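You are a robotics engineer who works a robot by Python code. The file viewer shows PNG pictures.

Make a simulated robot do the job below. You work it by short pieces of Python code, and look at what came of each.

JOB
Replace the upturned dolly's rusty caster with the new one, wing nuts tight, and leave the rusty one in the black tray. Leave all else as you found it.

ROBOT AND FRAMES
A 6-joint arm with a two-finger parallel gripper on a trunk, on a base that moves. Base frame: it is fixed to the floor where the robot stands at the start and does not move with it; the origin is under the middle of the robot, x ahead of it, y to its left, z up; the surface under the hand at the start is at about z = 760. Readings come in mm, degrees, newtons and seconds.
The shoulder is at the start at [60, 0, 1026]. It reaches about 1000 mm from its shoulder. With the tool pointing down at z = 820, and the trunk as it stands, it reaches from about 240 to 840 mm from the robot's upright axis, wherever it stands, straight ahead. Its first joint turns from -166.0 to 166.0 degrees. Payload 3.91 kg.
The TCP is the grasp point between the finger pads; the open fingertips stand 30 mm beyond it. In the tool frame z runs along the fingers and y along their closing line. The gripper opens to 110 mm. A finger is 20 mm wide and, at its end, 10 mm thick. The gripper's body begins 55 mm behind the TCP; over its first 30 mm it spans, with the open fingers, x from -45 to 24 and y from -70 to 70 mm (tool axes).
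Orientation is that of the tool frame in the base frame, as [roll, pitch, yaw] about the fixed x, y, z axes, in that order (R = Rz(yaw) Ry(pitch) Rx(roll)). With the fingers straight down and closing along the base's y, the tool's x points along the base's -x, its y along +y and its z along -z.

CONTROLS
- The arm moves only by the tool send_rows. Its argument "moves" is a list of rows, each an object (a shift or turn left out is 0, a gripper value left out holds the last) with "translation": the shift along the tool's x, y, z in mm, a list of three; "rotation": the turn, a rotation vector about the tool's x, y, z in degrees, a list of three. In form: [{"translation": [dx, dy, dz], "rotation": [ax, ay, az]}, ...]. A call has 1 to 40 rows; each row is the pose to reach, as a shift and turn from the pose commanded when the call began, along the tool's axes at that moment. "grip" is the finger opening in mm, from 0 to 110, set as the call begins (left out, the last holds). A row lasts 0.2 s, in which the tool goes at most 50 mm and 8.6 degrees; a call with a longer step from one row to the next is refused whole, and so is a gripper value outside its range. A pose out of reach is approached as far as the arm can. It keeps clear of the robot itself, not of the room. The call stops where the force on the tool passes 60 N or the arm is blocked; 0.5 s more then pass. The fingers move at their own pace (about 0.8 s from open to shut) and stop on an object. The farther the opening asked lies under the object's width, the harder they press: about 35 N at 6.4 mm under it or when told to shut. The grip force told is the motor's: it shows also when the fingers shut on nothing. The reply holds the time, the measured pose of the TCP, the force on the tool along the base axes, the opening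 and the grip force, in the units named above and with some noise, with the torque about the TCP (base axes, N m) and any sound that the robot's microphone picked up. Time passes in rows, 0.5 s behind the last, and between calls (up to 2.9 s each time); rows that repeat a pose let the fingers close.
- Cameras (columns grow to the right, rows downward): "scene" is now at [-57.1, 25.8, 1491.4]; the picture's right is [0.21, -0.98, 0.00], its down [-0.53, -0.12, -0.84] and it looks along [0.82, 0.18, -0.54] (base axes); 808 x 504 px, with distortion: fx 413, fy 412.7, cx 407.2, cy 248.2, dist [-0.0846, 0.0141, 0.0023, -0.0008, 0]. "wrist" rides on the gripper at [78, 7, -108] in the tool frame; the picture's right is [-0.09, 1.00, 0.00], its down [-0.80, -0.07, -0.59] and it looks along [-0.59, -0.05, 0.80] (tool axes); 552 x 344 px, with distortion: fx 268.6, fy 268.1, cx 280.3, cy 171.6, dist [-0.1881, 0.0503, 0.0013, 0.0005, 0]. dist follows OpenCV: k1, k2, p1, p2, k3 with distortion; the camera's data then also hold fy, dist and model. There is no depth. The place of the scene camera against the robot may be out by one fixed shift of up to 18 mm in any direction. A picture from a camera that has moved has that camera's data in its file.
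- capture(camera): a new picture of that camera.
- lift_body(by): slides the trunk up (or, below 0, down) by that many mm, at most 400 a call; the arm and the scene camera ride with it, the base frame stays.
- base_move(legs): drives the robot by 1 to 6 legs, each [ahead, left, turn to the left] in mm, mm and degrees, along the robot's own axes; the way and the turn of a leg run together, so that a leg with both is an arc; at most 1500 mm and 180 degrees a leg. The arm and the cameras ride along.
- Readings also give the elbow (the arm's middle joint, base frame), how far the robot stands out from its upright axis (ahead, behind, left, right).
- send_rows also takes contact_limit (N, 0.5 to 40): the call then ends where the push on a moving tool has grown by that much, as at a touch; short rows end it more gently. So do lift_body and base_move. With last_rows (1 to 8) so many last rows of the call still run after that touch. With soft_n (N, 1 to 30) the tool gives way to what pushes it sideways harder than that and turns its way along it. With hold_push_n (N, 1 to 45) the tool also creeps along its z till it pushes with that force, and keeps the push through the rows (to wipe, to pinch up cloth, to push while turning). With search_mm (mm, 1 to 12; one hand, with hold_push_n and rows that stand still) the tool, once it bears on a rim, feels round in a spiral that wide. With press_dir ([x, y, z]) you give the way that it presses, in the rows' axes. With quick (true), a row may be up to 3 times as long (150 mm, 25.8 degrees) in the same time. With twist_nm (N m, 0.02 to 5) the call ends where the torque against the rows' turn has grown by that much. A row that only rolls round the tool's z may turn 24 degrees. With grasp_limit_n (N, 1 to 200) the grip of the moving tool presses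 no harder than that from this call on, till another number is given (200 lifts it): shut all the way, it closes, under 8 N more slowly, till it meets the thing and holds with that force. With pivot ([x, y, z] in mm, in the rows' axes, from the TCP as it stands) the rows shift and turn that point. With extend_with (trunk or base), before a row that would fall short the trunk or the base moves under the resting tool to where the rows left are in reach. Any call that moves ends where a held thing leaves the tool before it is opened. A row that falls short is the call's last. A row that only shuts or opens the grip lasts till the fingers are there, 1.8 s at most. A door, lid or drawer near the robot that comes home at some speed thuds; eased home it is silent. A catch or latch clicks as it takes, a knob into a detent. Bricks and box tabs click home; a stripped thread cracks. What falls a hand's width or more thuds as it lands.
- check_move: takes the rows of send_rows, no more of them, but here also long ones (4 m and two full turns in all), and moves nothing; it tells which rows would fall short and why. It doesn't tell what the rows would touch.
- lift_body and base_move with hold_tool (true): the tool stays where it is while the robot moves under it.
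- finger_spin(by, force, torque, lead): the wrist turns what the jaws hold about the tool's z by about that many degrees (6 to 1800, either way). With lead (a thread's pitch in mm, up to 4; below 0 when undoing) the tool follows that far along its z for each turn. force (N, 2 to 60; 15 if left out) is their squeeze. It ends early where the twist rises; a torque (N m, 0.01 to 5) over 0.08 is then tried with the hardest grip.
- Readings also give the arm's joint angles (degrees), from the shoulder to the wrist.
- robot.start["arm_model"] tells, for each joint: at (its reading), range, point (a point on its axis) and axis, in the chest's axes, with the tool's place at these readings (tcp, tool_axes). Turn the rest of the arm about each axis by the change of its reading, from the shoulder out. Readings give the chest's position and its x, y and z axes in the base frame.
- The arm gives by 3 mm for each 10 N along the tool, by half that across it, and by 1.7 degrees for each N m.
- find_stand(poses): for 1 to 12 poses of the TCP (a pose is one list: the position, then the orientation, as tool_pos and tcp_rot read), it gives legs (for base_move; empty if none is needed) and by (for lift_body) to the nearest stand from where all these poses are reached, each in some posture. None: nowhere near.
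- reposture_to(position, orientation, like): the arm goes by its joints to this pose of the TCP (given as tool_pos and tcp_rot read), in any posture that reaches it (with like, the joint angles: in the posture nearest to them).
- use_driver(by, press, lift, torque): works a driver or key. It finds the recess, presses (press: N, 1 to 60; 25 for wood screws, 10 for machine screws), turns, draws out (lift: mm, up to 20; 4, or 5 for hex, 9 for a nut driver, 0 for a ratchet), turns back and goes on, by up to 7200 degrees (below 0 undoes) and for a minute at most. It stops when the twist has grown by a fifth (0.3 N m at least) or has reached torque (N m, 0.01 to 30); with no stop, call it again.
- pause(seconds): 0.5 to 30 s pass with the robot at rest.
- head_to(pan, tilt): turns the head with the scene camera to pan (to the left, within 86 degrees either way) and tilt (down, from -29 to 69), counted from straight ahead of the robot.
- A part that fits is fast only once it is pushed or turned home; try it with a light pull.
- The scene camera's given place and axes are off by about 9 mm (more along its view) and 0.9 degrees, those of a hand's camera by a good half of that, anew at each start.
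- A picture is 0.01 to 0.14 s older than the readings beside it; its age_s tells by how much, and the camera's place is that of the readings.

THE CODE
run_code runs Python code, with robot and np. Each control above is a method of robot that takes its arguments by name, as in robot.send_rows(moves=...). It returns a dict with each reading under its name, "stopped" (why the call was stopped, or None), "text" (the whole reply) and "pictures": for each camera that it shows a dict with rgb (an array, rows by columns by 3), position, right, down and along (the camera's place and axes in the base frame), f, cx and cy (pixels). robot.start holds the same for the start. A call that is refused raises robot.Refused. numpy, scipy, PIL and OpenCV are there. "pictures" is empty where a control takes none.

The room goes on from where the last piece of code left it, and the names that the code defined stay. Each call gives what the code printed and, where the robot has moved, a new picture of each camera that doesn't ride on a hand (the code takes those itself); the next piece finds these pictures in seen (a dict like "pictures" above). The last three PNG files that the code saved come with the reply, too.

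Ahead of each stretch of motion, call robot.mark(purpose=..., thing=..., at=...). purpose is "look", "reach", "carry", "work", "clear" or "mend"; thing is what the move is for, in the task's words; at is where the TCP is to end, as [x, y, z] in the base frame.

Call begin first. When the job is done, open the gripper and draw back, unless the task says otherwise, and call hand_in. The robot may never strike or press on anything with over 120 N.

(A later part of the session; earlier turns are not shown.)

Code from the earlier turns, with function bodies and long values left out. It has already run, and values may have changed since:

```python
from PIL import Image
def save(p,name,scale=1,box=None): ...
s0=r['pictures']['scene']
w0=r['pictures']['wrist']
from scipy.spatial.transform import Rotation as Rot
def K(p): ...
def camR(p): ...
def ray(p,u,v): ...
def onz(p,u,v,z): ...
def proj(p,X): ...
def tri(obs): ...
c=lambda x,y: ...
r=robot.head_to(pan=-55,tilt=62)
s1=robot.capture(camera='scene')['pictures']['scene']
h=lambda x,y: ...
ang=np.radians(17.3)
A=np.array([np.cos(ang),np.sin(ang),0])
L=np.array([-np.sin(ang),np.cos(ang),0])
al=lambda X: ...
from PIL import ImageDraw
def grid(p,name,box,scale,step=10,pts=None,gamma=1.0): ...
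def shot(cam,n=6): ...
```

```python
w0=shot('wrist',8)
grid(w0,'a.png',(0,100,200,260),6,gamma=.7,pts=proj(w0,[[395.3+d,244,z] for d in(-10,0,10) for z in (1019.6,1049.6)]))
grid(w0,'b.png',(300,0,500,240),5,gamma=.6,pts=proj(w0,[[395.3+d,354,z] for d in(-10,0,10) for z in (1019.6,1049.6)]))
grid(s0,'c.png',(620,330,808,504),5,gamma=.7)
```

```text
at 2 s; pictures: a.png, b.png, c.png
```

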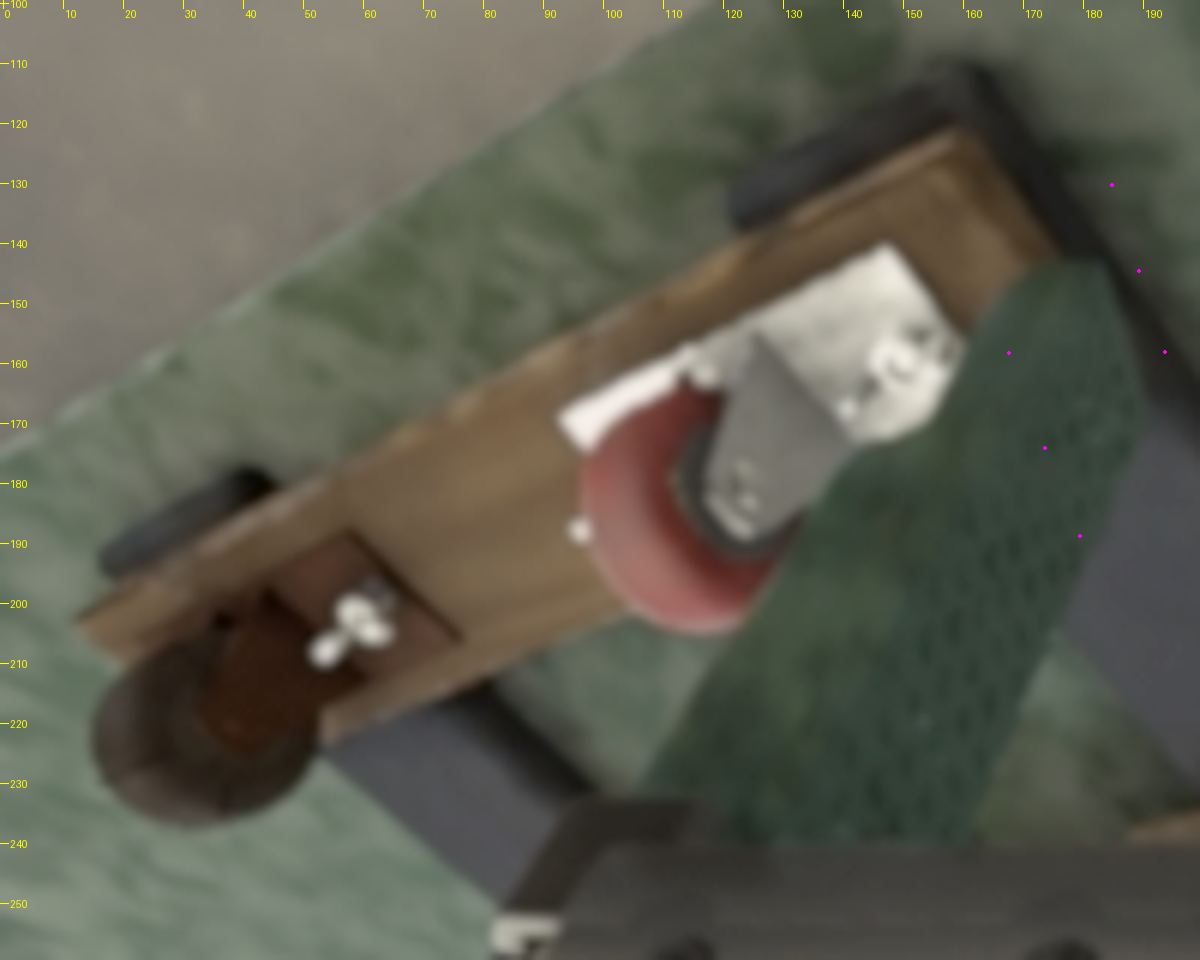

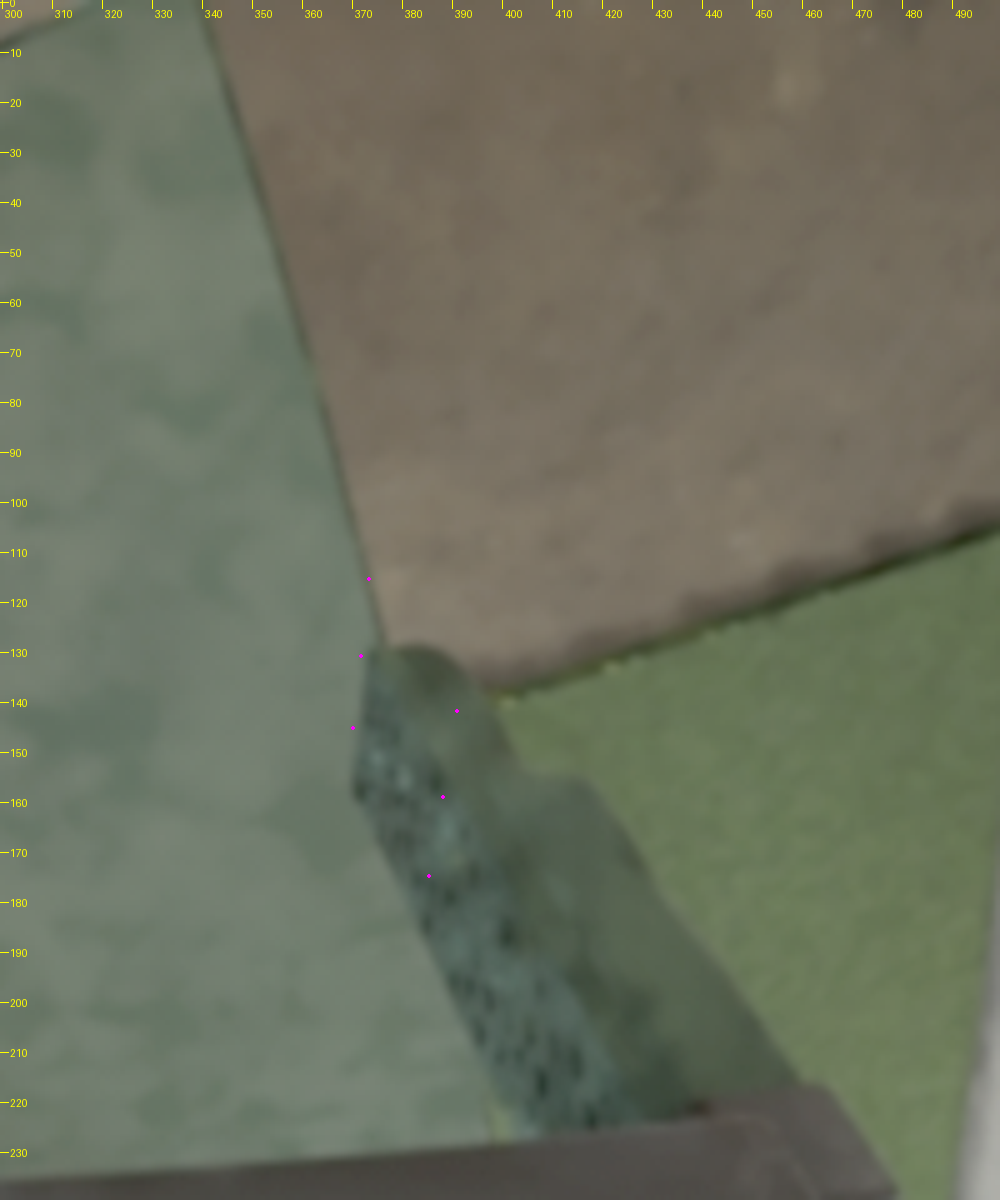

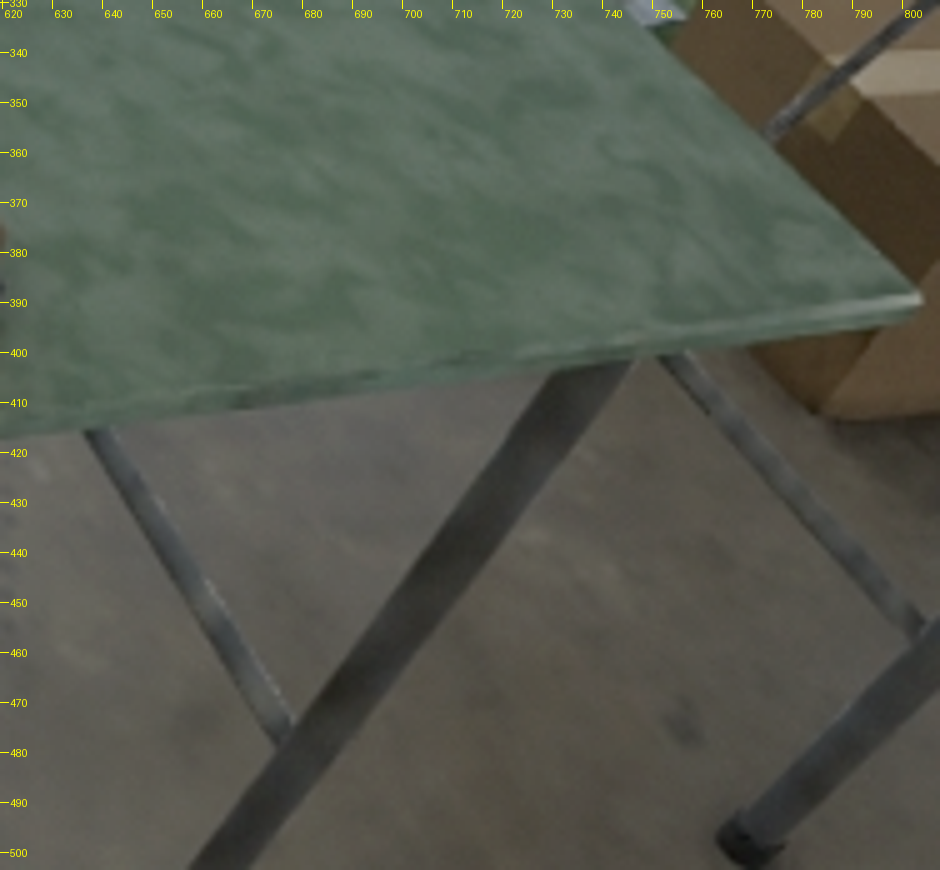

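```python
from scipy.optimize import least_squares
def corr(p,m,sh=None):
    q=dict(p);R0=camR(p);R=R0@Rot.from_rotvec(np.radians(m[:3])).as_matrix()
    q['position']=np.array(p['position'])+R0@m[3:6]+(0 if sh is None else sh)
    q['right'],q['down'],q['along']=R.T;return q
ga=lambda x,y:(460+x/5-.5,210+y/5-.5); gb=lambda x,y:(x/4-.5,y/4-.5); gw=lambda x,y:(x/6-.5,100+y/6-.5); gc=lambda x,y:(620+x/5-.5,330+y/5-.5)
V={'s0':s0,'s1':s1,'w0':w0}
O={ 'nutL':('nut',{'s0':ga(458,768),'s1':gb(538,713),'w0':gw(362,618)}),
 'nutR':('nut',{'s0':ga(691,748),'s1':gb(663,553)}),
 'nut3':('nut',{'s0':ga(146,795),'s1':gb(362,949)}),
 'nut4':('nut',{'s1':gb(205,1160),'w0':gw(894,364)}),
 'nut5':('nut',{'s0':ga(473,402),'s1':gb(299,464)}),
 'rp1':('pl',{'s0':ga(449,836),'s1':gb(582,758),'w0':gw(350,532)}),
 'rp2':('pl',{'s0':ga(405,741),'s1':gb(492,733),'w0':gw(463,640)}),
 'rp3':('pl',{'s0':ga(739,811),'s1':gb(728,563)}),
 'lp1':('pl',{'s0':ga(191,859),'s1':gb(437,949),'w0':gw(555,413)}),
 'lp2':('pl',{'s0':ga(158,759),'s1':gb(345,919)}),
 'lp3':('pl',{'s1':gb(254,1212),'w0':gw(888,241)}),
 'fp1':('pl',{'s0':ga(268,460),'s1':gb(201,648)}),
 'fp2':('pl',{'s0':ga(512,444),'s1':gb(364,470)}),
 'n1':('np',{'s0':ga(438,110),'s1':gb(66,266)}),
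 'n2':('np',{'s0':ga(521,215),'s1':gb(217,295)}),
 'n3':('np',{'s0':ga(597,209),'s1':gb(270,242)}),
 'nh':('np',{'s0':ga(550,200),'s1':gb(229,265)}),
 'nax':(None,{'s0':ga(540,111),'s1':gb(139,199)}),
 't1':('tr',{'s0':ga(682,276),'s1':gb(366,233)}),
 't2':('tr',{'s0':ga(891,188),'s1':gb(457,45)}),
 't3':('tr',{'s0':ga(1099,304),'s1':gb(663,27)}),
 'tc':('tab',{'s0':gc(923,296),'s1':gb(1250,126)}),
 'brace':(None,{'s0':gc(290,738),'s1':gb(1243,652)}),
 'foot2':('floor',{'s0':gc(748,845),'s1':h(730,246)}),
}
Z0={'nut':815,'pl':802,'np':763,'tr':800,'tab':760,'floor':10}; ZS={'nut':30,'pl':30,'np':2,'tr':30,'tab':2,'floor':8}
names=list(O);zn=list(Z0)
def unpack(x): return x[:6],x[6:9],x[9:15],dict(zip(zn,x[15:15+len(zn)])),x[15+len(zn):].reshape(-1,3)
def res(x):
    ms,sh,mw,Z,P=unpack(x);C={k:(corr(v,ms,sh) if k[0]=='s' else corr(v,mw)) for k,v in V.items()}
    r=[*(ms[:3]/.55),*(ms[3:]/[4,4,7]),*(sh/7),*(mw[:3]/.33),*(mw[3:]/[2.5,2.5,4])]
    r+=[(Z[k]-Z0[k])/ZS[k] for k in zn]
    for n,X in zip(names,P):
        g,ob=O[n]
        if g:r.append((X[2]-Z[g])/.5)
        for k,uv in ob.items(): r+=list((proj(C[k],X)[0]-uv)/.6)
    r+=list((proj(C['s0'],[395.3,359,1020])[0]-[271,318])/2)
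    for X,uv in [([385.3,354,1020],(373.5,129.5)),([405.3,354,1020],(370,158.5)),([385.3,244,1020],(183,143)),([405.3,244,1020],(190.5,170))]:
        r+=list((proj(C['w0'],X)[0]-uv)/5)
    return np.array(r)
x0=np.r_[np.zeros(15),list(Z0.values()),np.ravel([onz(V[list(O[n][1])[0]],*list(O[n][1].values())[0],Z0.get(O[n][0],800 if n=='nax' else 300)) for n in names])]
sol=least_squares(res,x0);ms,sh,mw,Z,P=unpack(sol.x)
sd=np.sqrt(np.diag(np.linalg.inv(sol.jac.T@sol.jac)));SD=unpack(sd)
print(sol.cost,ms,sh,mw,Z);print(SD[:4])
for n,X,e in zip(names,P,SD[4]):print(n,X,al(X),e)
c0,c1=corr(s0,ms,sh),corr(s1,ms,sh)
print('leg',al(onz(c1,*gb(1299,812),8)))
for uv in [gb(480,1293),gb(950,570)]:print('edge',al(onz(c1,*uv,745)))
print(al(onz(c0,267,443,760)))
for z in(846,880):print([onz(c1,*h(*q),z) for q in[(553,620),(858,855),(352,955)]])
o,d=ray(c0,509,186); print('sheet top',[al(o+d*(aa-o@A)/(d@A)) for aa in(850,900,950)])
```

```text
13.805036799214518 [ 0.42  0.43 -0.75 -6.76 -1.46 -5.42] [-0.53 -0.15 -0.97] [ 0.22 -0.12  0.07  0.92 -5.22 -0.6 ] {'nut': np.float64(821.8364220949375), 'pl': np.float64(809.2918033362861), 'np': np.float64(762.7123988611611), 'tr': np.float64(802.5217307825038), 'tab': np.float64(760.0371391056551), 'floor': np.float64(10.491630370615269)}
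(array([0.13, 0.19, 0.19, 2.  , 3.04, 3.03]), array([4.69, 3.8 , 4.86]), array([0.28, 0.27, 0.28, 1.4 , 1.43, 2.74]), {'nut': np.float64(4.185321823742978), 'pl': np.float64(4.224625314277301), 'np': np.float64(1.9607937906056612), 'tr': np.float64(8.479061765239782), 'tab': np.float64(1.9820578090983785), 'floor': np.float64(7.9122301805361435)})
nutL [ 593.55 -153.68  821.8 ] [ 521.   -323.24  821.8 ] [4.56 4.79 4.19]
nutR [ 626.98 -257.16  821.83] [ 522.14 -431.98  821.83] [5.24 5.71 4.21]
nut3 [549.37 -21.88 821.83] [ 518.01 -184.26  821.83] [4.1  3.64 4.21]
nut4 [516.38  81.88 821.88] [517.37 -75.38 821.88] [3.48 2.74 4.18]
nut5 [ 860.75 -180.24  821.85] [ 768.21 -428.05  821.85] [7.3  5.3  4.21]
rp1 [ 566.63 -151.07  809.08] [ 496.07 -312.74  809.08] [4.34 4.73 4.24]
rp2 [ 616.65 -134.32  809.31] [ 548.81 -311.61  809.31] [4.72 4.62 4.25]
rp3 [ 606.2  -277.29  809.3 ] [ 496.32 -445.01  809.3 ] [5.09 5.88 4.25]
lp1 [530.45 -43.22 809.49] [ 493.6  -199.01  809.49] [3.81 3.77 4.23]
lp2 [583.47 -26.17 809.31] [ 549.3  -198.49  809.31] [4.34 3.71 4.25]
lp3 [487.69  85.21 809.27] [490.97 -63.67 809.27] [3.25 2.69 4.23]
fp1 [801.89 -74.16 809.29] [ 743.56 -309.26  809.29] [6.42 4.38 4.25]
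fp2 [ 843.38 -202.04  809.29] [ 745.14 -443.7   809.29] [7.12 5.45 4.25]
n1 [1285.7  -202.84  762.71] [1167.22 -576.    762.71] [9.71 5.74 2.02]
n2 [1155.8  -247.93  762.71] [1029.78 -580.42  762.71] [8.63 5.57 2.02]
n3 [1175.67 -299.79  762.71] [1033.34 -635.85  762.71] [9.01 5.81 2.02]
nh [1178.98 -269.65  762.7 ] [1045.46 -608.05  762.7 ] [8.93 5.7  2.02]
nax [1238.26 -261.33  797.46] [1104.53 -617.73  797.46] [29.9   8.25 14.54]
t1 [1047.16 -325.55  802.53] [ 902.98 -622.22  802.53] [15.23  7.35  8.48]
t2 [1186.53 -483.73  802.52] [ 989.01 -814.7   802.52] [17.49  9.43  8.49]
t3 [1073.12 -579.78  802.51] [ 852.16 -872.67  802.51] [15.9  10.56  8.48]
tc [ 692.29 -765.47  760.04] [ 433.34 -936.71  760.04] [7.12 7.9  2.04]
brace [ 742.84 -677.12  255.74] [ 507.88 -867.4   255.74] [23.26 20.37 33.17]
foot2 [  874.78 -1140.87    10.49] [  495.94 -1349.39    10.49] [10.73  9.33  7.93]
leg [ 491.91 -862.44    8.  ]
edge [422.61 -72.75 745.  ]
edge [ 430.88 -521.97  745.  ]
[419.75 264.89 760.  ]
[array([ 162.11, -122.34,  846.  ]), array([-122.04, -120.18,  846.  ]), array([109.48, 127.47, 846.  ])]
[array([ 146.12, -118.71,  880.  ]), array([-121.92, -116.67,  880.  ]), array([ 96.47, 116.94, 880.  ])]
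sheet top [array([ 850.  , -288.06, 1087.07]), array([ 900.  , -306.76, 1064.44]), array([ 950.  , -325.46, 1041.81])]
at 2 s; pictures: none, as the robot has not moved
```

```python
def Rdown(yaw): return Rot.from_euler('xyz',[180,0,yaw],degrees=True).as_matrix()
def Rm(e): return Rot.from_euler('xyz',e,degrees=True).as_matrix()
def row(p0,R0,p,R): return {'translation':[float(v) for v in R0.T@(np.array(p,float)-p0)],'rotation':[float(v) for v in Rot.from_matrix(R0.T@R).as_rotvec(degrees=True)]}
p0=np.array([395.4,299,1049.6]);R0=Rdown(180)
for tgt in ([260,188,843],[260,297,843]):
    print(robot.check_move(moves=[row(p0,R0,tgt,Rdown(y)) for y in (180,130,90,50,130,180,230,270,310,350)])['text'])
for x in (830,840,848):
  for z in (815,880):
    print(x,z,robot.check_move(moves=[row(p0,R0,[700,14,900],Rdown(100)),row(p0,R0,[x,14,z],Rdown(90))])['text'])
print('wall',al(onz(c0,147,387,0)))
```

```text
would fall short: row 4 (row 4: joint 6 at its end (1 is at the shoulder); short by 2.0 mm and 9.0 degrees; another posture of the arm reaches the last pose; with extend_with the robot looks for a place from which the rows are in reach)
would fall short: row 4, 5 (row 4: joint 6 at its end (1 is at the shoulder); short by 2.0 mm and 21.0 degrees; another posture of the arm reaches the last pose; with extend_with the robot looks for a place from which the rows are in reach)
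830 815 every row is in reach
830 880 every row is in reach
840 815 every row is in reach
840 880 every row is in reach
848 815 every row is in reach
848 880 every row is in reach
wall [1205.91 1080.04    0.  ]
at 2 s; pictures: scene
```

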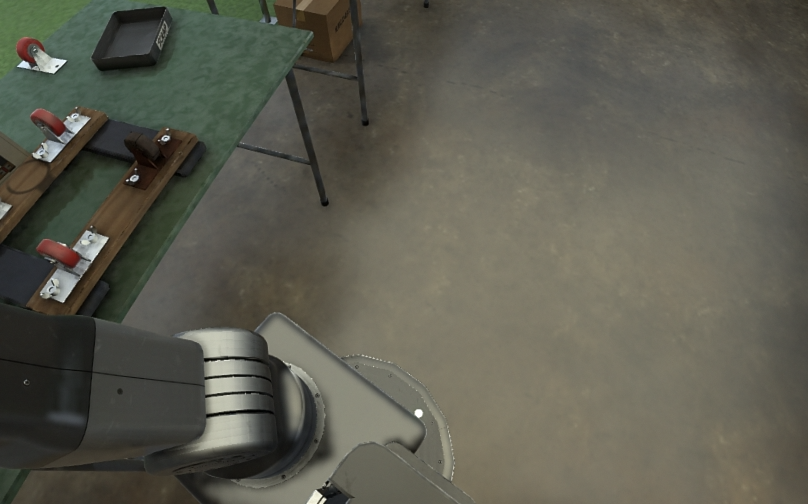

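```python
robot.mark(purpose='reach',thing='wing nuts of the rusty caster',at=[612,-140,1050])
r=robot.base_move(legs=[[239,-590,18]])
print(r['text'])
r=robot.head_to(pan=-8,tilt=52)
s2=shot('scene');w1=shot('wrist')
save(s2,'s.png',2);save(w1,'w.png',2)
print(r['text'])
```

```text
t: 5.2
tool_pos: [609.7, -144.1, 1051.1]
tcp_rot: [-180.0, -0.1, -161.7]
ft_force: [-0.5, -0.5, 0.4]
torque: [0.01, 0.01, -0.01]
opening: 110.0
grip_force: 0.0
joint angles: [-50.1, 24.1, 0.0, 88.4, 0.0, 67.6, 50.1]
elbow: [435.8, -411.1, 1438.0]
trunk travel left (down, up): [-441.0, 99.0]
robot x, y, heading: [325.0, -552.8, 18.7]
stands out: [446.0, 280.0, 395.0, 280.0]
chest position: [329.7, -551.7, 1026.5]
chest axes: [[0.9491, 0.315, -0.0008], [-0.315, 0.9491, 0.0005], [0.0009, -0.0002, 1.0]]
head pan, tilt: [-55.0, 62.0]
t: 6.8
tool_pos: [609.3, -142.5, 1050.7]
tcp_rot: [-179.9, 0.0, -161.7]
ft_force: [0.6, 0.3, 0.6]
torque: [0.0, 0.01, 0.0]
opening: 110.0
grip_force: 0.1
joint angles: [-50.1, 24.1, 0.0, 88.4, 0.0, 67.6, 50.1]
elbow: [435.8, -411.0, 1440.3]
trunk travel left (down, up): [-441.0, 99.0]
robot x, y, heading: [329.6, -554.4, 18.4]
stands out: [445.0, 280.0, 397.0, 280.0]
chest position: [328.0, -548.8, 1026.9]
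chest axes: [[0.9492, 0.3148, -0.0004], [-0.3148, 0.9492, -0.001], [0.0001, 0.0011, 1.0]]
head pan, tilt: [-8.1, 51.9]
at 7 s; pictures: scene, s.png, w.png
```

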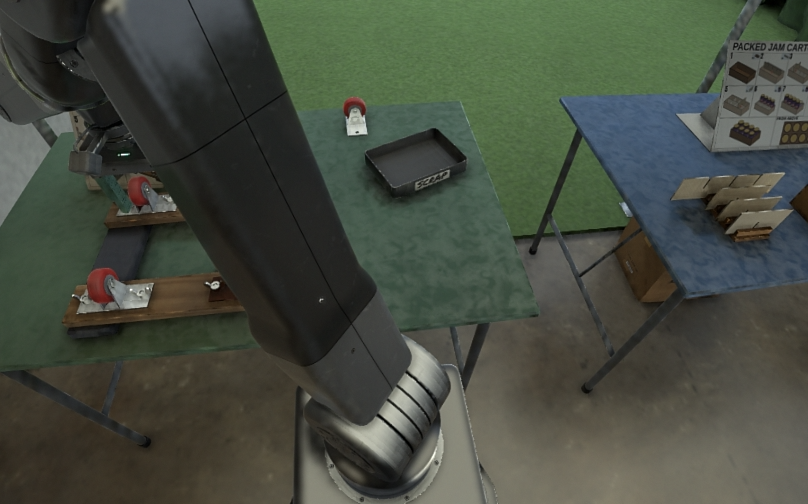

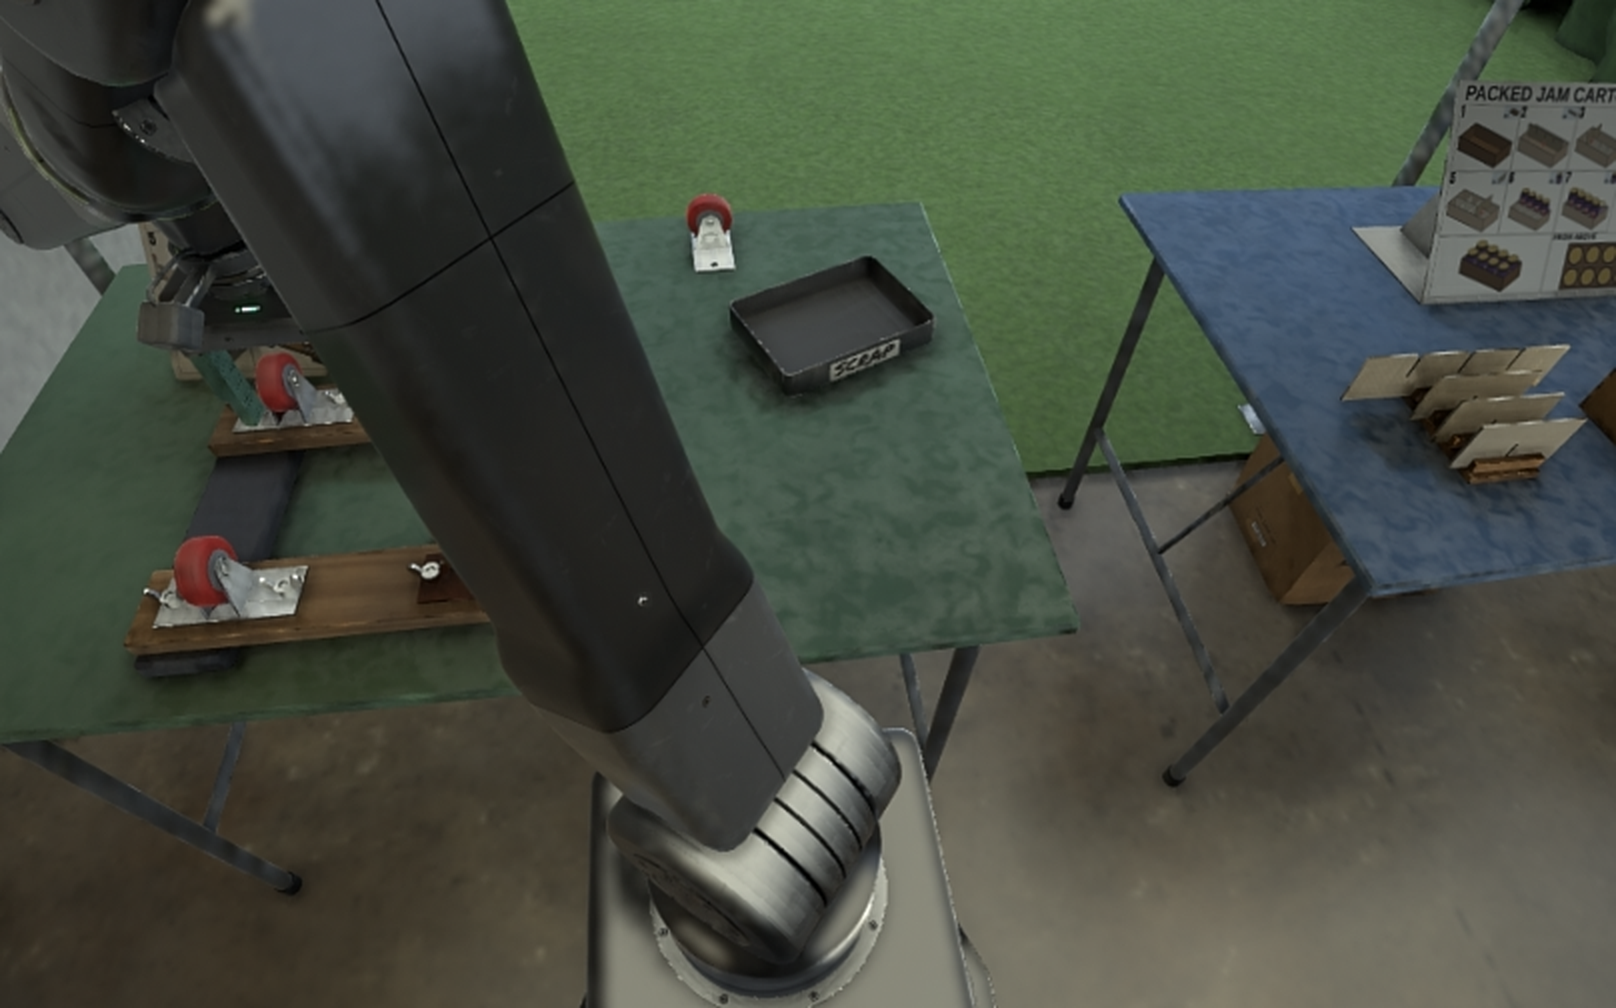

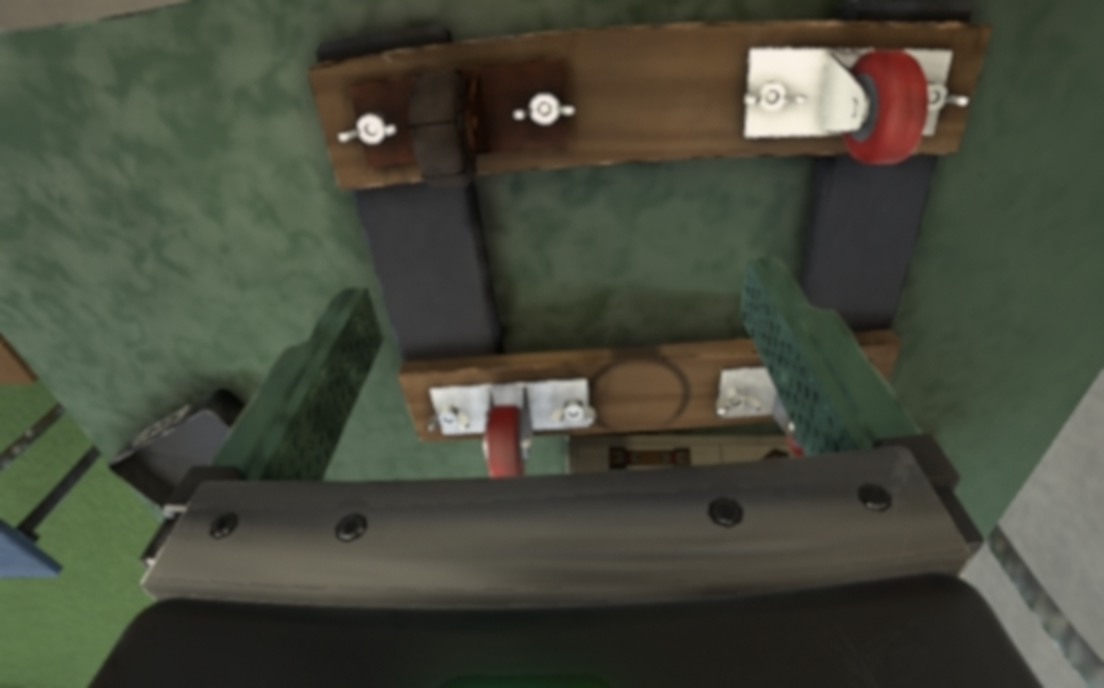

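```python
grid(w1,'a.png',(160,15,310,100),9,gamma=.8)
grid(w1,'b.png',(200,10,500,240),5,gamma=.9)
grid(s2,'c.png',(50,85,550,330),3,gamma=.8,step=20)
print({k:v for k,v in w1.items() if k!='rgb'})
```

```text
{'position': array([ 534.1, -160.4, 1158.2]), 'right': array([-0.23,  0.97, -0.  ]), 'down': array([0.78, 0.19, 0.59]), 'along': array([ 0.58,  0.14, -0.8 ]), 'f': 268.6, 'cx': 280.3, 'cy': 171.6, 'fy': 268.1, 'dist': array([-0.19,  0.05,  0.  ,  0.  ,  0.  ]), 'model': 'radial', 'age_s': 0.031}
at 7 s; pictures: a.png, b.png, c.png
```

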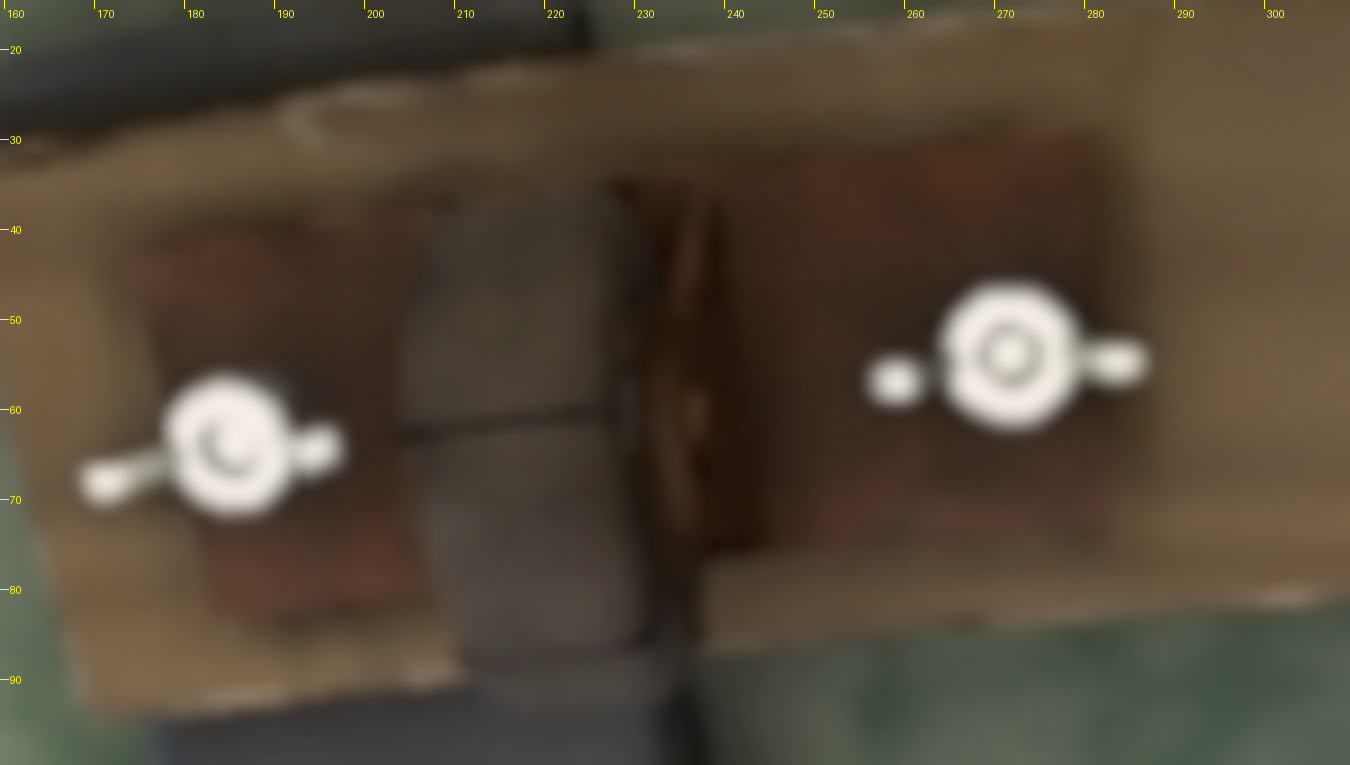

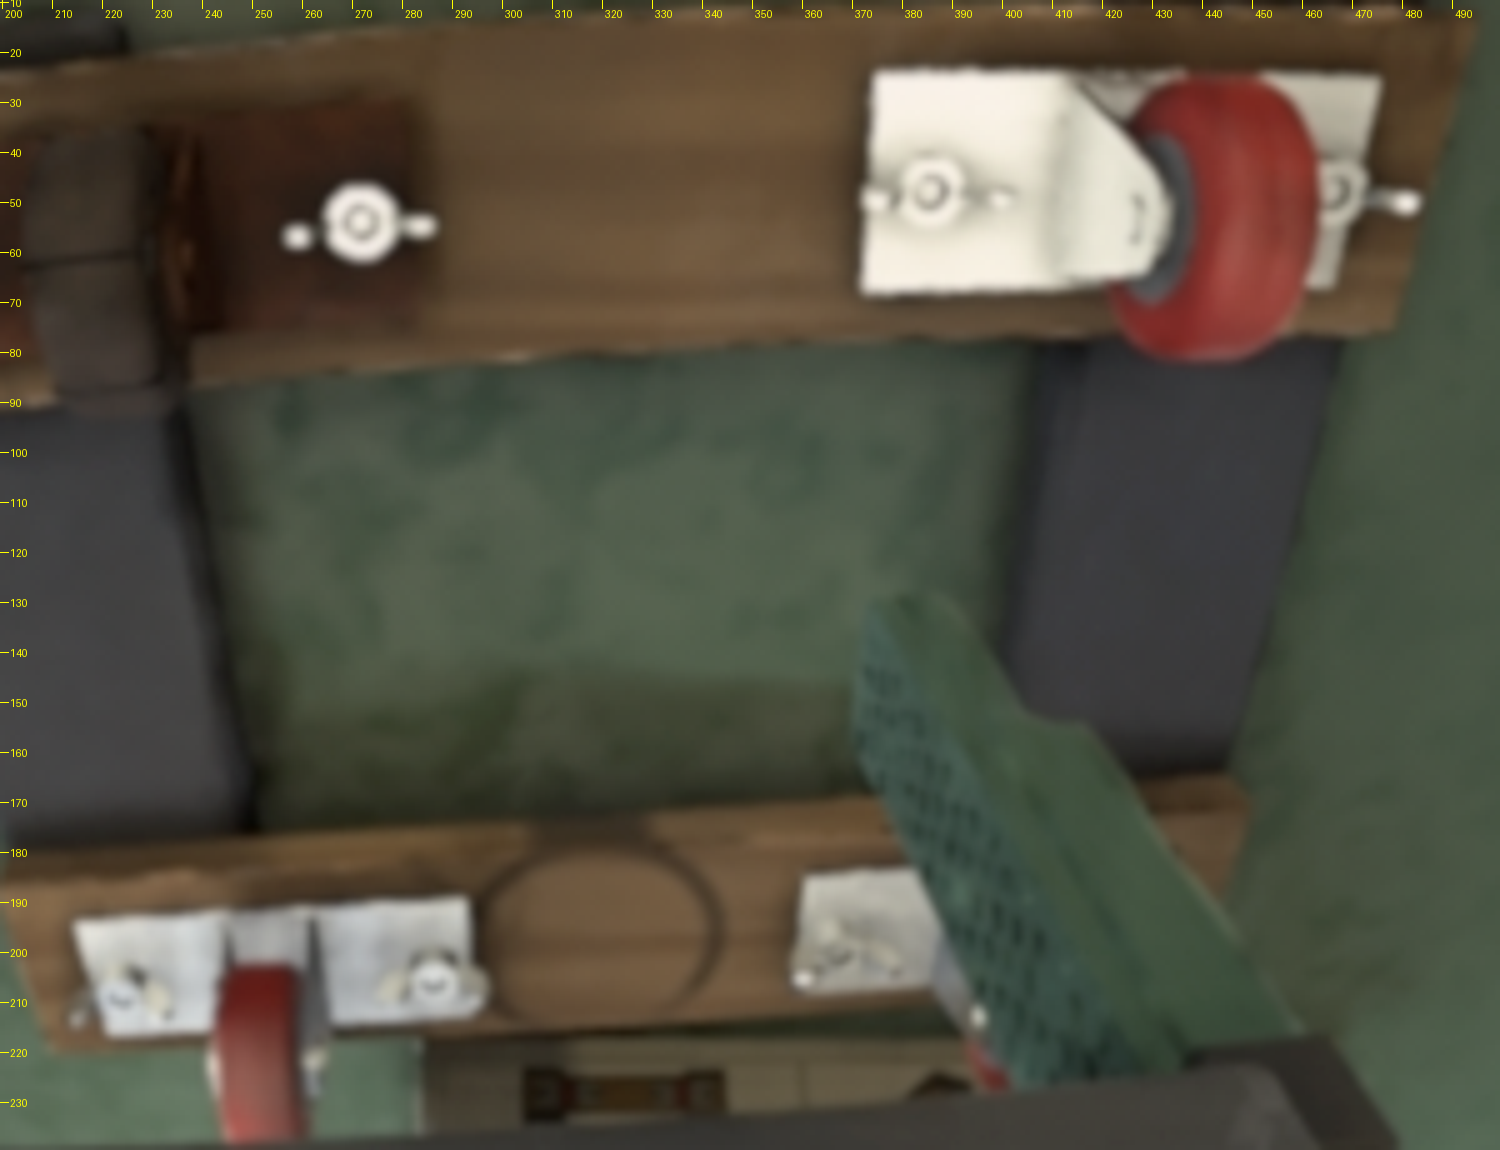

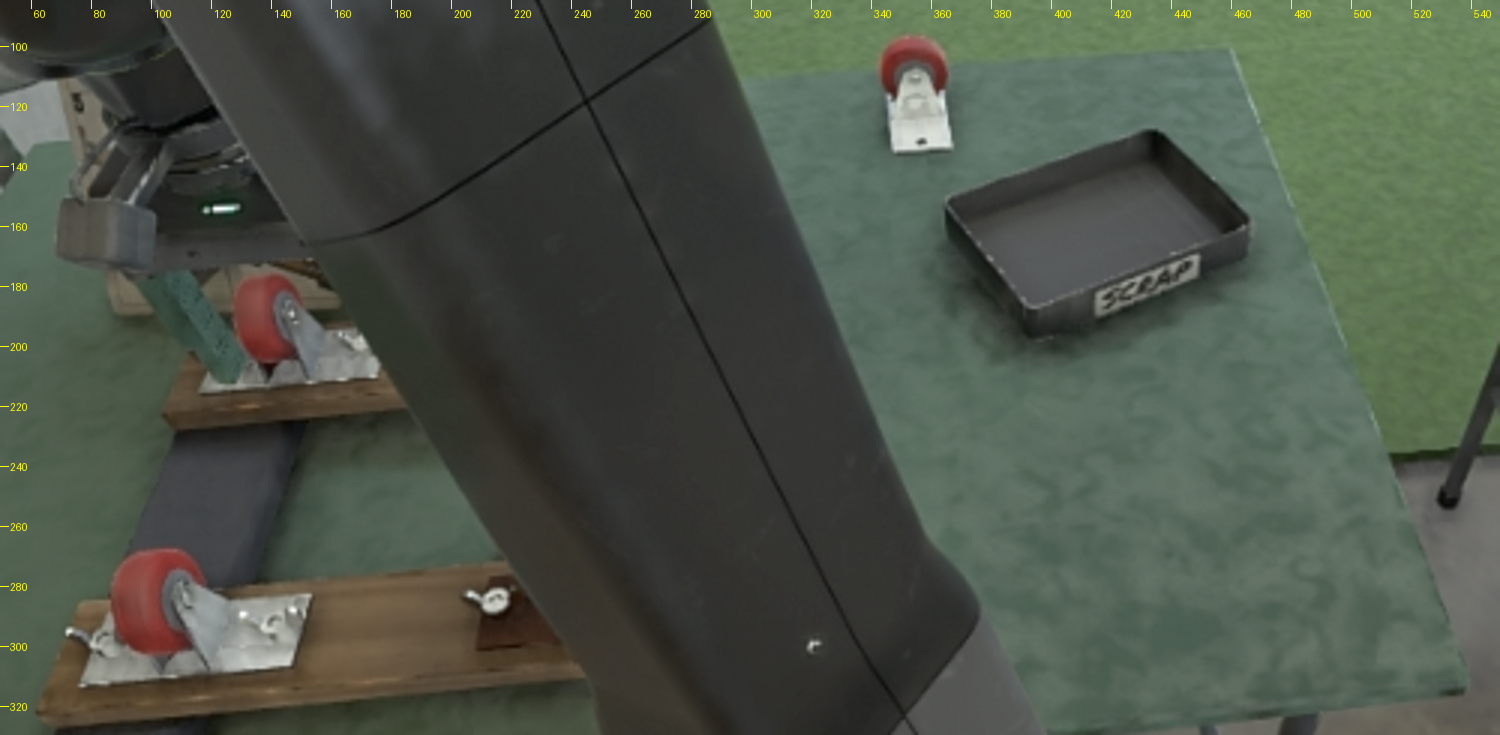

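```python
def G(box,sc): return lambda x,y:(box[0]+x/sc-.5,box[1]+y/sc-.5)
g1=G((160,15),9);g2=G((200,10),5);g3=G((50,85),3)
V['s2']=s2;V['w1']=w1
def add(view,d):
    for n,uv in d.items(): O[n][1][view]=uv
add('w1',{'nutL':g1(1011,355),'nutR':g1(230,445),'nut3':g2(931,191),'nut5':g2(122,997),'lp1':g2(875,72),'lp2':g2(862,294),'lp3':g2(1381,76),'fp1':g2(468,898),'fp2':g2(74,922)})
add('s2',{'nutL':g3(495,600),'nut3':g3(272,622),'rp1':g3(476,648),'lp1':g3(293,666),'lp2':g3(312,594),'lp3':g3(80,686),'n2':g3(892,152),'n3':g3(953,149),'nh':g3(921,142),'nax':g3(915,74),'t1':g3(944,201),'t2':g3(1154,127),'t3':g3(1252,221),'tc':g3(1467,686)})
def bundle():
    global names,ms,sh,mw,Z,P,PT
    names=list(O);vn=list(V)
    def unp(x): return x[:6],x[6:9],x[9:15],dict(zip(zn,x[15:15+len(zn)])),x[15+len(zn):15+len(zn)+6*len(vn)].reshape(-1,6),x[15+len(zn)+6*len(vn):].reshape(-1,3)
    def rs(x):
        ms,sh,mw,Z,E,P=unp(x);C={k:(corr(V[k],ms+e,sh) if k[0]=='s' else corr(V[k],mw+e)) for k,e in zip(vn,E)}
        r=[*(ms[:3]/.55),*(ms[3:]/[4,4,7]),*(sh/7),*(mw[:3]/.33),*(mw[3:]/[2.5,2.5,4]),*(E/[.06,.06,.06,.3,.3,.3]).ravel()]
        r+=[(Z[k]-Z0[k])/ZS[k] for k in zn]
        for n,X in zip(names,P):
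            g,ob=O[n]
            if g:r.append((X[2]-Z[g])/.5)
        for k in vn:
            ii=[i for i,n in enumerate(names) if k in O[n][1]]
            r+=list(((proj(C[k],P[ii])-[O[names[i]][1][k] for i in ii])/.5).ravel())
        return np.array(r)
    x0=np.r_[np.zeros(15),list(Z0.values()),np.zeros(6*len(vn)),np.ravel([onz(V[list(O[n][1])[0]],*list(O[n][1].values())[0],Z0.get(O[n][0],300 if n=='brace' else 820)) for n in names])]
    sol=least_squares(rs,x0,loss='soft_l1',f_scale=2);ms,sh,mw,Z,E,P=unp(sol.x)
    SD=unp(np.sqrt(np.diag(np.linalg.inv(sol.jac.T@sol.jac))))
    print(sol.cost,ms,sh,mw,{k:round(float(v),1) for k,v in Z.items()});print(SD[:3])
    PT=dict(zip(names,P))
    for n,X,e in zip(names,P,SD[5]):print(n,X,al(X),e)
bundle()
c2=corr(s2,ms,sh)
print('axis',al(np.array([328.5,-550,0])))
print('edge',al(onz(c2,*h(810,657),760)),'shelf',[al(onz(c2,*h(915,730),z)) for z in(846,880)])
```

```text
26.313471000778186 [ 0.43  0.18 -1.01 -7.55 -3.56 -3.71] [-2.2  -2.83  2.01] [ 0.15  0.06 -0.27  1.43 -3.08  2.42] {'nut': 819.0, 'pl': 807.6, 'np': 763.8, 'tr': 801.4, 'tab': 760.4, 'floor': 11.6}
(array([0.1 , 0.1 , 0.09, 1.73, 2.73, 2.93]), array([3.31, 2.89, 4.4 ]), array([0.25, 0.15, 0.14, 2.32, 2.42, 2.61]))
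nutL [ 602.87 -154.31  819.05] [ 529.71 -326.61  819.05] [2.95 2.61 1.98]
nutR [ 637.24 -258.34  819.03] [ 531.59 -436.16  819.03] [2.98 2.73 2.03]
nut3 [558.41 -21.54 818.82] [ 526.75 -186.62  818.82] [2.93 2.61 2.01]
nut4 [523.05  82.81 819.3 ] [524.01 -76.48 819.3 ] [3.   2.59 2.04]
nut5 [ 873.86 -179.66  819.05] [ 780.91 -431.39  819.05] [3.23 2.58 2.04]
rp1 [ 574.5  -151.24  807.26] [ 503.53 -315.24  807.26] [3.06 2.68 1.96]
rp2 [ 624.83 -134.1   807.58] [ 556.69 -313.85  807.58] [3.09 2.68 1.99]
rp3 [ 615.   -278.43  807.62] [ 504.38 -448.72  807.62] [3.31 2.77 2.  ]
lp1 [537.19 -42.78 807.85] [ 500.16 -200.59  807.85] [2.96 2.61 1.96]
lp2 [589.63 -24.94 807.8 ] [ 555.54 -199.16  807.8 ] [2.93 2.6  1.98]
lp3 [494.23  85.97 807.47] [497.44 -64.89 807.47] [2.94 2.61 1.97]
fp1 [810.75 -72.   807.7 ] [ 752.66 -309.83  807.7 ] [3.09 2.57 1.99]
fp2 [ 853.88 -201.    807.63] [ 755.48 -445.83  807.63] [3.18 2.6  1.99]
n1 [1295.38 -198.68  763.77] [1177.7  -574.9   763.77] [4.82 2.93 1.74]
n2 [1165.18 -244.49  763.82] [1039.76 -579.92  763.82] [4.04 2.78 1.72]
n3 [1184.33 -296.92  763.75] [1042.46 -635.67  763.75] [4.12 2.82 1.72]
nh [1187.46 -266.08  763.83] [1054.62 -607.17  763.83] [4.09 2.8  1.72]
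nax [1224.8  -253.58  810.47] [1093.98 -606.33  810.47] [4.98 2.82 2.68]
t1 [1060.12 -324.31  801.47] [ 915.72 -624.89  801.47] [4.   2.76 2.13]
t2 [1201.6  -482.73  801.5 ] [1003.69 -818.21  801.5 ] [4.46 2.97 2.14]
t3 [1088.39 -581.38  801.36] [ 866.26 -878.73  801.36] [4.26 3.03 2.14]
tc [ 700.97 -767.71  760.41] [ 440.96 -941.43  760.41] [3.88 3.23 1.72]
brace [ 745.07 -672.56  265.07] [ 511.36 -863.7   265.07] [18.42 15.05 26.57]
foot2 [  885.46 -1141.26    11.59] [  506.02 -1352.94    11.59] [7.19 7.34 7.97]
axis [ 150.08 -622.81    0.  ]
edge [ 435.66 -677.32  760.  ] shelf [array([ 318.99, -746.94,  846.  ]), array([ 305.42, -740.58,  880.  ])]
at 7 s; pictures: none, as the robot has not moved
```

```python
robot.mark(purpose='reach',thing='wing nuts of the rusty caster',at=[609,-143,1050])
r=robot.base_move(legs=[[110,0,0]],hold_tool=True)
print(r['text'])
w2=shot('wrist');save(w2,'w.png',2);print(w2['position'])
```

```text
t: 11.8
tool_pos: [609.2, -143.7, 1050.5]
tcp_rot: [-179.9, 0.0, -161.7]
ft_force: [-0.1, -0.4, 0.6]
torque: [0.0, 0.05, 0.0]
opening: 110.0
grip_force: 0.0
joint angles: [-62.0, 15.8, 0.0, 99.5, 0.0, 64.8, 62.0]
elbow: [494.3, -434.3, 1453.2]
trunk travel left (down, up): [-441.0, 99.0]
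robot x, y, heading: [426.7, -518.3, 18.3]
stands out: [341.0, 280.0, 385.0, 280.0]
chest position: [425.5, -518.8, 1025.5]
chest axes: [[0.9491, 0.3148, -0.0001], [-0.3148, 0.9491, -0.0009], [-0.0002, 0.0008, 1.0]]
head pan, tilt: [-8.1, 51.9]
stops so far: 1
stopped in leg 1: the robot was blocked (the scanner: something stands in the base's way); the commanded pose is now the measured one
[ 533.7 -161.2 1157.6]
at 12 s; pictures: scene, w.png
```

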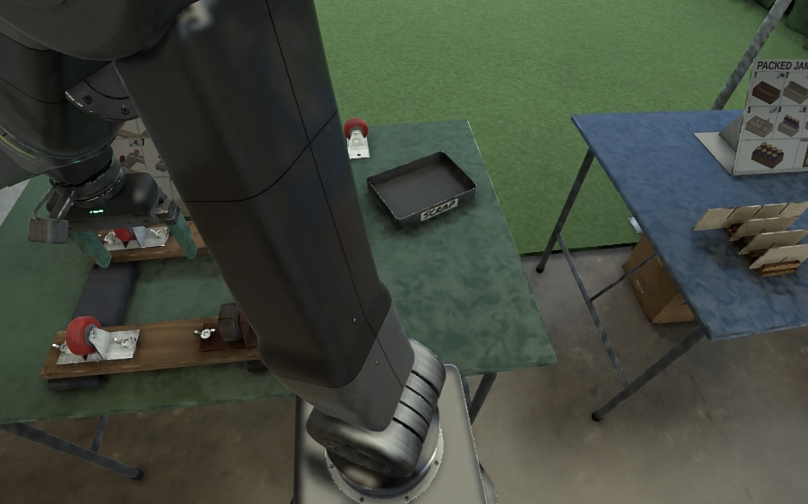

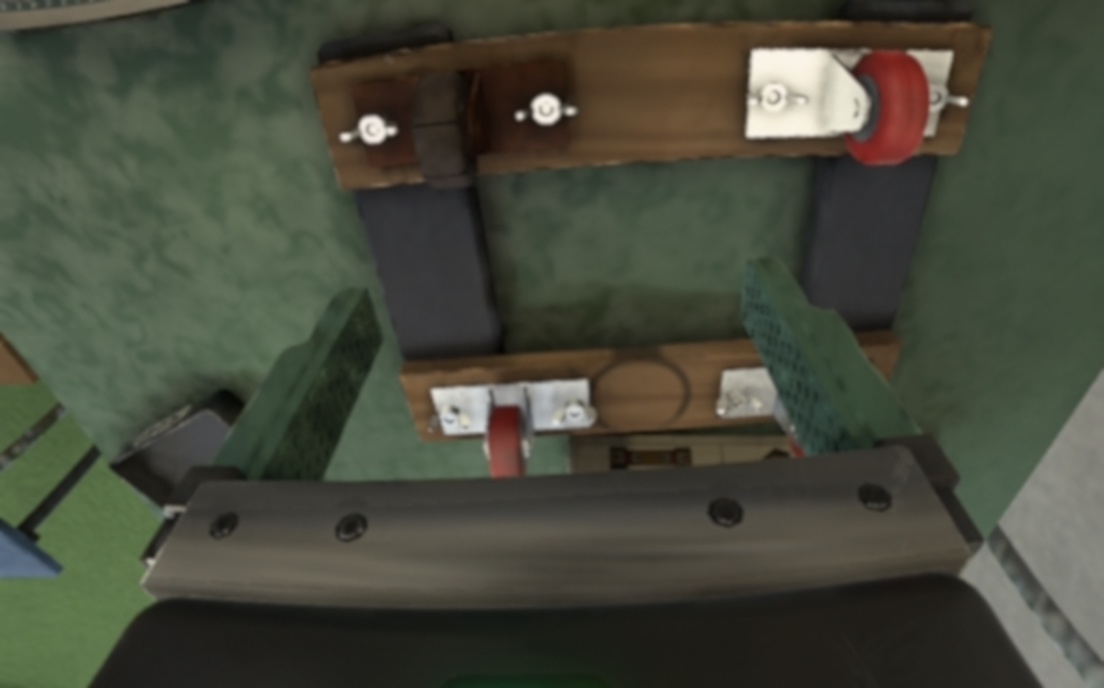

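```python
from scipy.interpolate import CubicSpline
LAST=r;LOG=[]
def brief(r):
    print('t',r['t'],'pos',r['tool_pos'],'rot',r['tcp_rot'],'F',r['ft_force'],'T',r['torque'],'op',r['opening'],'gf',r['grip_force'],'q',r['joint angles'][4:])
    std=('t:','tool_pos','tcp_rot','ft_force:','torque:','opening','grip_force','joint angles','elbow','trunk travel','robot x','stands out','chest','head pan','stops so far')
    for l in r['text'].split('\n'):
        if not l.startswith(std):print('   ',l)
def send(moves,show=True,**kw):
    global LAST
    LAST=robot.send_rows(moves=moves,**kw);LOG.append({k:v for k,v in LAST.items() if k!='pictures'})
    if show or LAST['stopped']:brief(LAST)
    return LAST
def cur(): return np.array(LAST['tool_pos'],float),Rm(LAST['tcp_rot'])
def prof(n,ramp=2):
    w=np.array([min(1,(i+1)/(ramp+1),(n-i)/(ramp+1)) for i in range(n)]);return np.cumsum(w)/w.sum()
def path(pts,R1,v=40,w=8.2,rad=25,rspan=(0,1),start=None):
    p0,R0=cur() if start is None else start
    P=[p0]+[np.array(p,float) for p in pts];D=[P[0]]
    for i in range(1,len(P)-1):
        a,b=P[i-1]-P[i],P[i+1]-P[i];la,lb=np.linalg.norm(a),np.linalg.norm(b)
        pa,pb=P[i]+a/la*min(rad,la/2),P[i]+b/lb*min(rad,lb/2)
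        D+=[(1-t)**2*pa+2*t*(1-t)*P[i]+t*t*pb for t in np.linspace(0,1,12)]
    D=np.array(D+[P[-1]]);s=np.r_[0,np.cumsum(np.linalg.norm(np.diff(D,axis=0),axis=1)+1e-9)]
    u=np.linspace(0,1,400);X=np.array([np.interp(u*s[-1],s,D[:,k]) for k in range(3)]).T
    rv=Rot.from_matrix(R0.T@R1).as_rotvec(degrees=True);f=np.clip((u-rspan[0])/(rspan[1]-rspan[0]),0,1)
    T=np.r_[0,np.cumsum(np.maximum(s[-1]/399/v,np.diff(f)*np.linalg.norm(rv)/w))]
    n=1
    while np.diff(np.r_[0,prof(n)]).max()*T[-1]>1:n+=1
    out=[]
    for t in prof(n)*T[-1]:
        p=np.array([np.interp(t,T,X[:,k]) for k in range(3)])
        out.append({'translation':[float(x) for x in R0.T@(p-p0)],'rotation':[float(x) for x in rv*np.interp(t,T,f)]})
    return out
def wshot(n=8):
    p=shot('wrist',n);p['tool']=cur();p['op']=LAST['opening'];return p
NL=PT['nutL'].copy();NR=PT['nutR'].copy()
YAW=np.degrees(np.arctan2(*(NL-NR)[1::-1]));print(YAW)
robot.mark(purpose='reach',thing='left wing nut of the rusty caster',at=[float(NL[0]),float(NL[1]),840])
send(path([[NL[0],NL[1],915]],Rdown(YAW)),grip=30)
w3=wshot();save(w3,'w.png',2)
grid(w3,'a.png',(200,50,360,200),8,gamma=.8,pts=proj(corr(w3,mw),NL))
```

```text
108.28167356246765
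t 15.6 pos [603.5, -154.8, 913.9] rot [-180.0, 0.1, 108.4] F [-0.2, -0.1, 0.3] T [0.03, 0.02, 0.01] op 29.9 gf 0.1 q [0.0, 40.4, 152.6]
    joints allow a turn about the tool's z of: [20.0, -320.0]
at 16 s; pictures: scene, w.png, a.png
```

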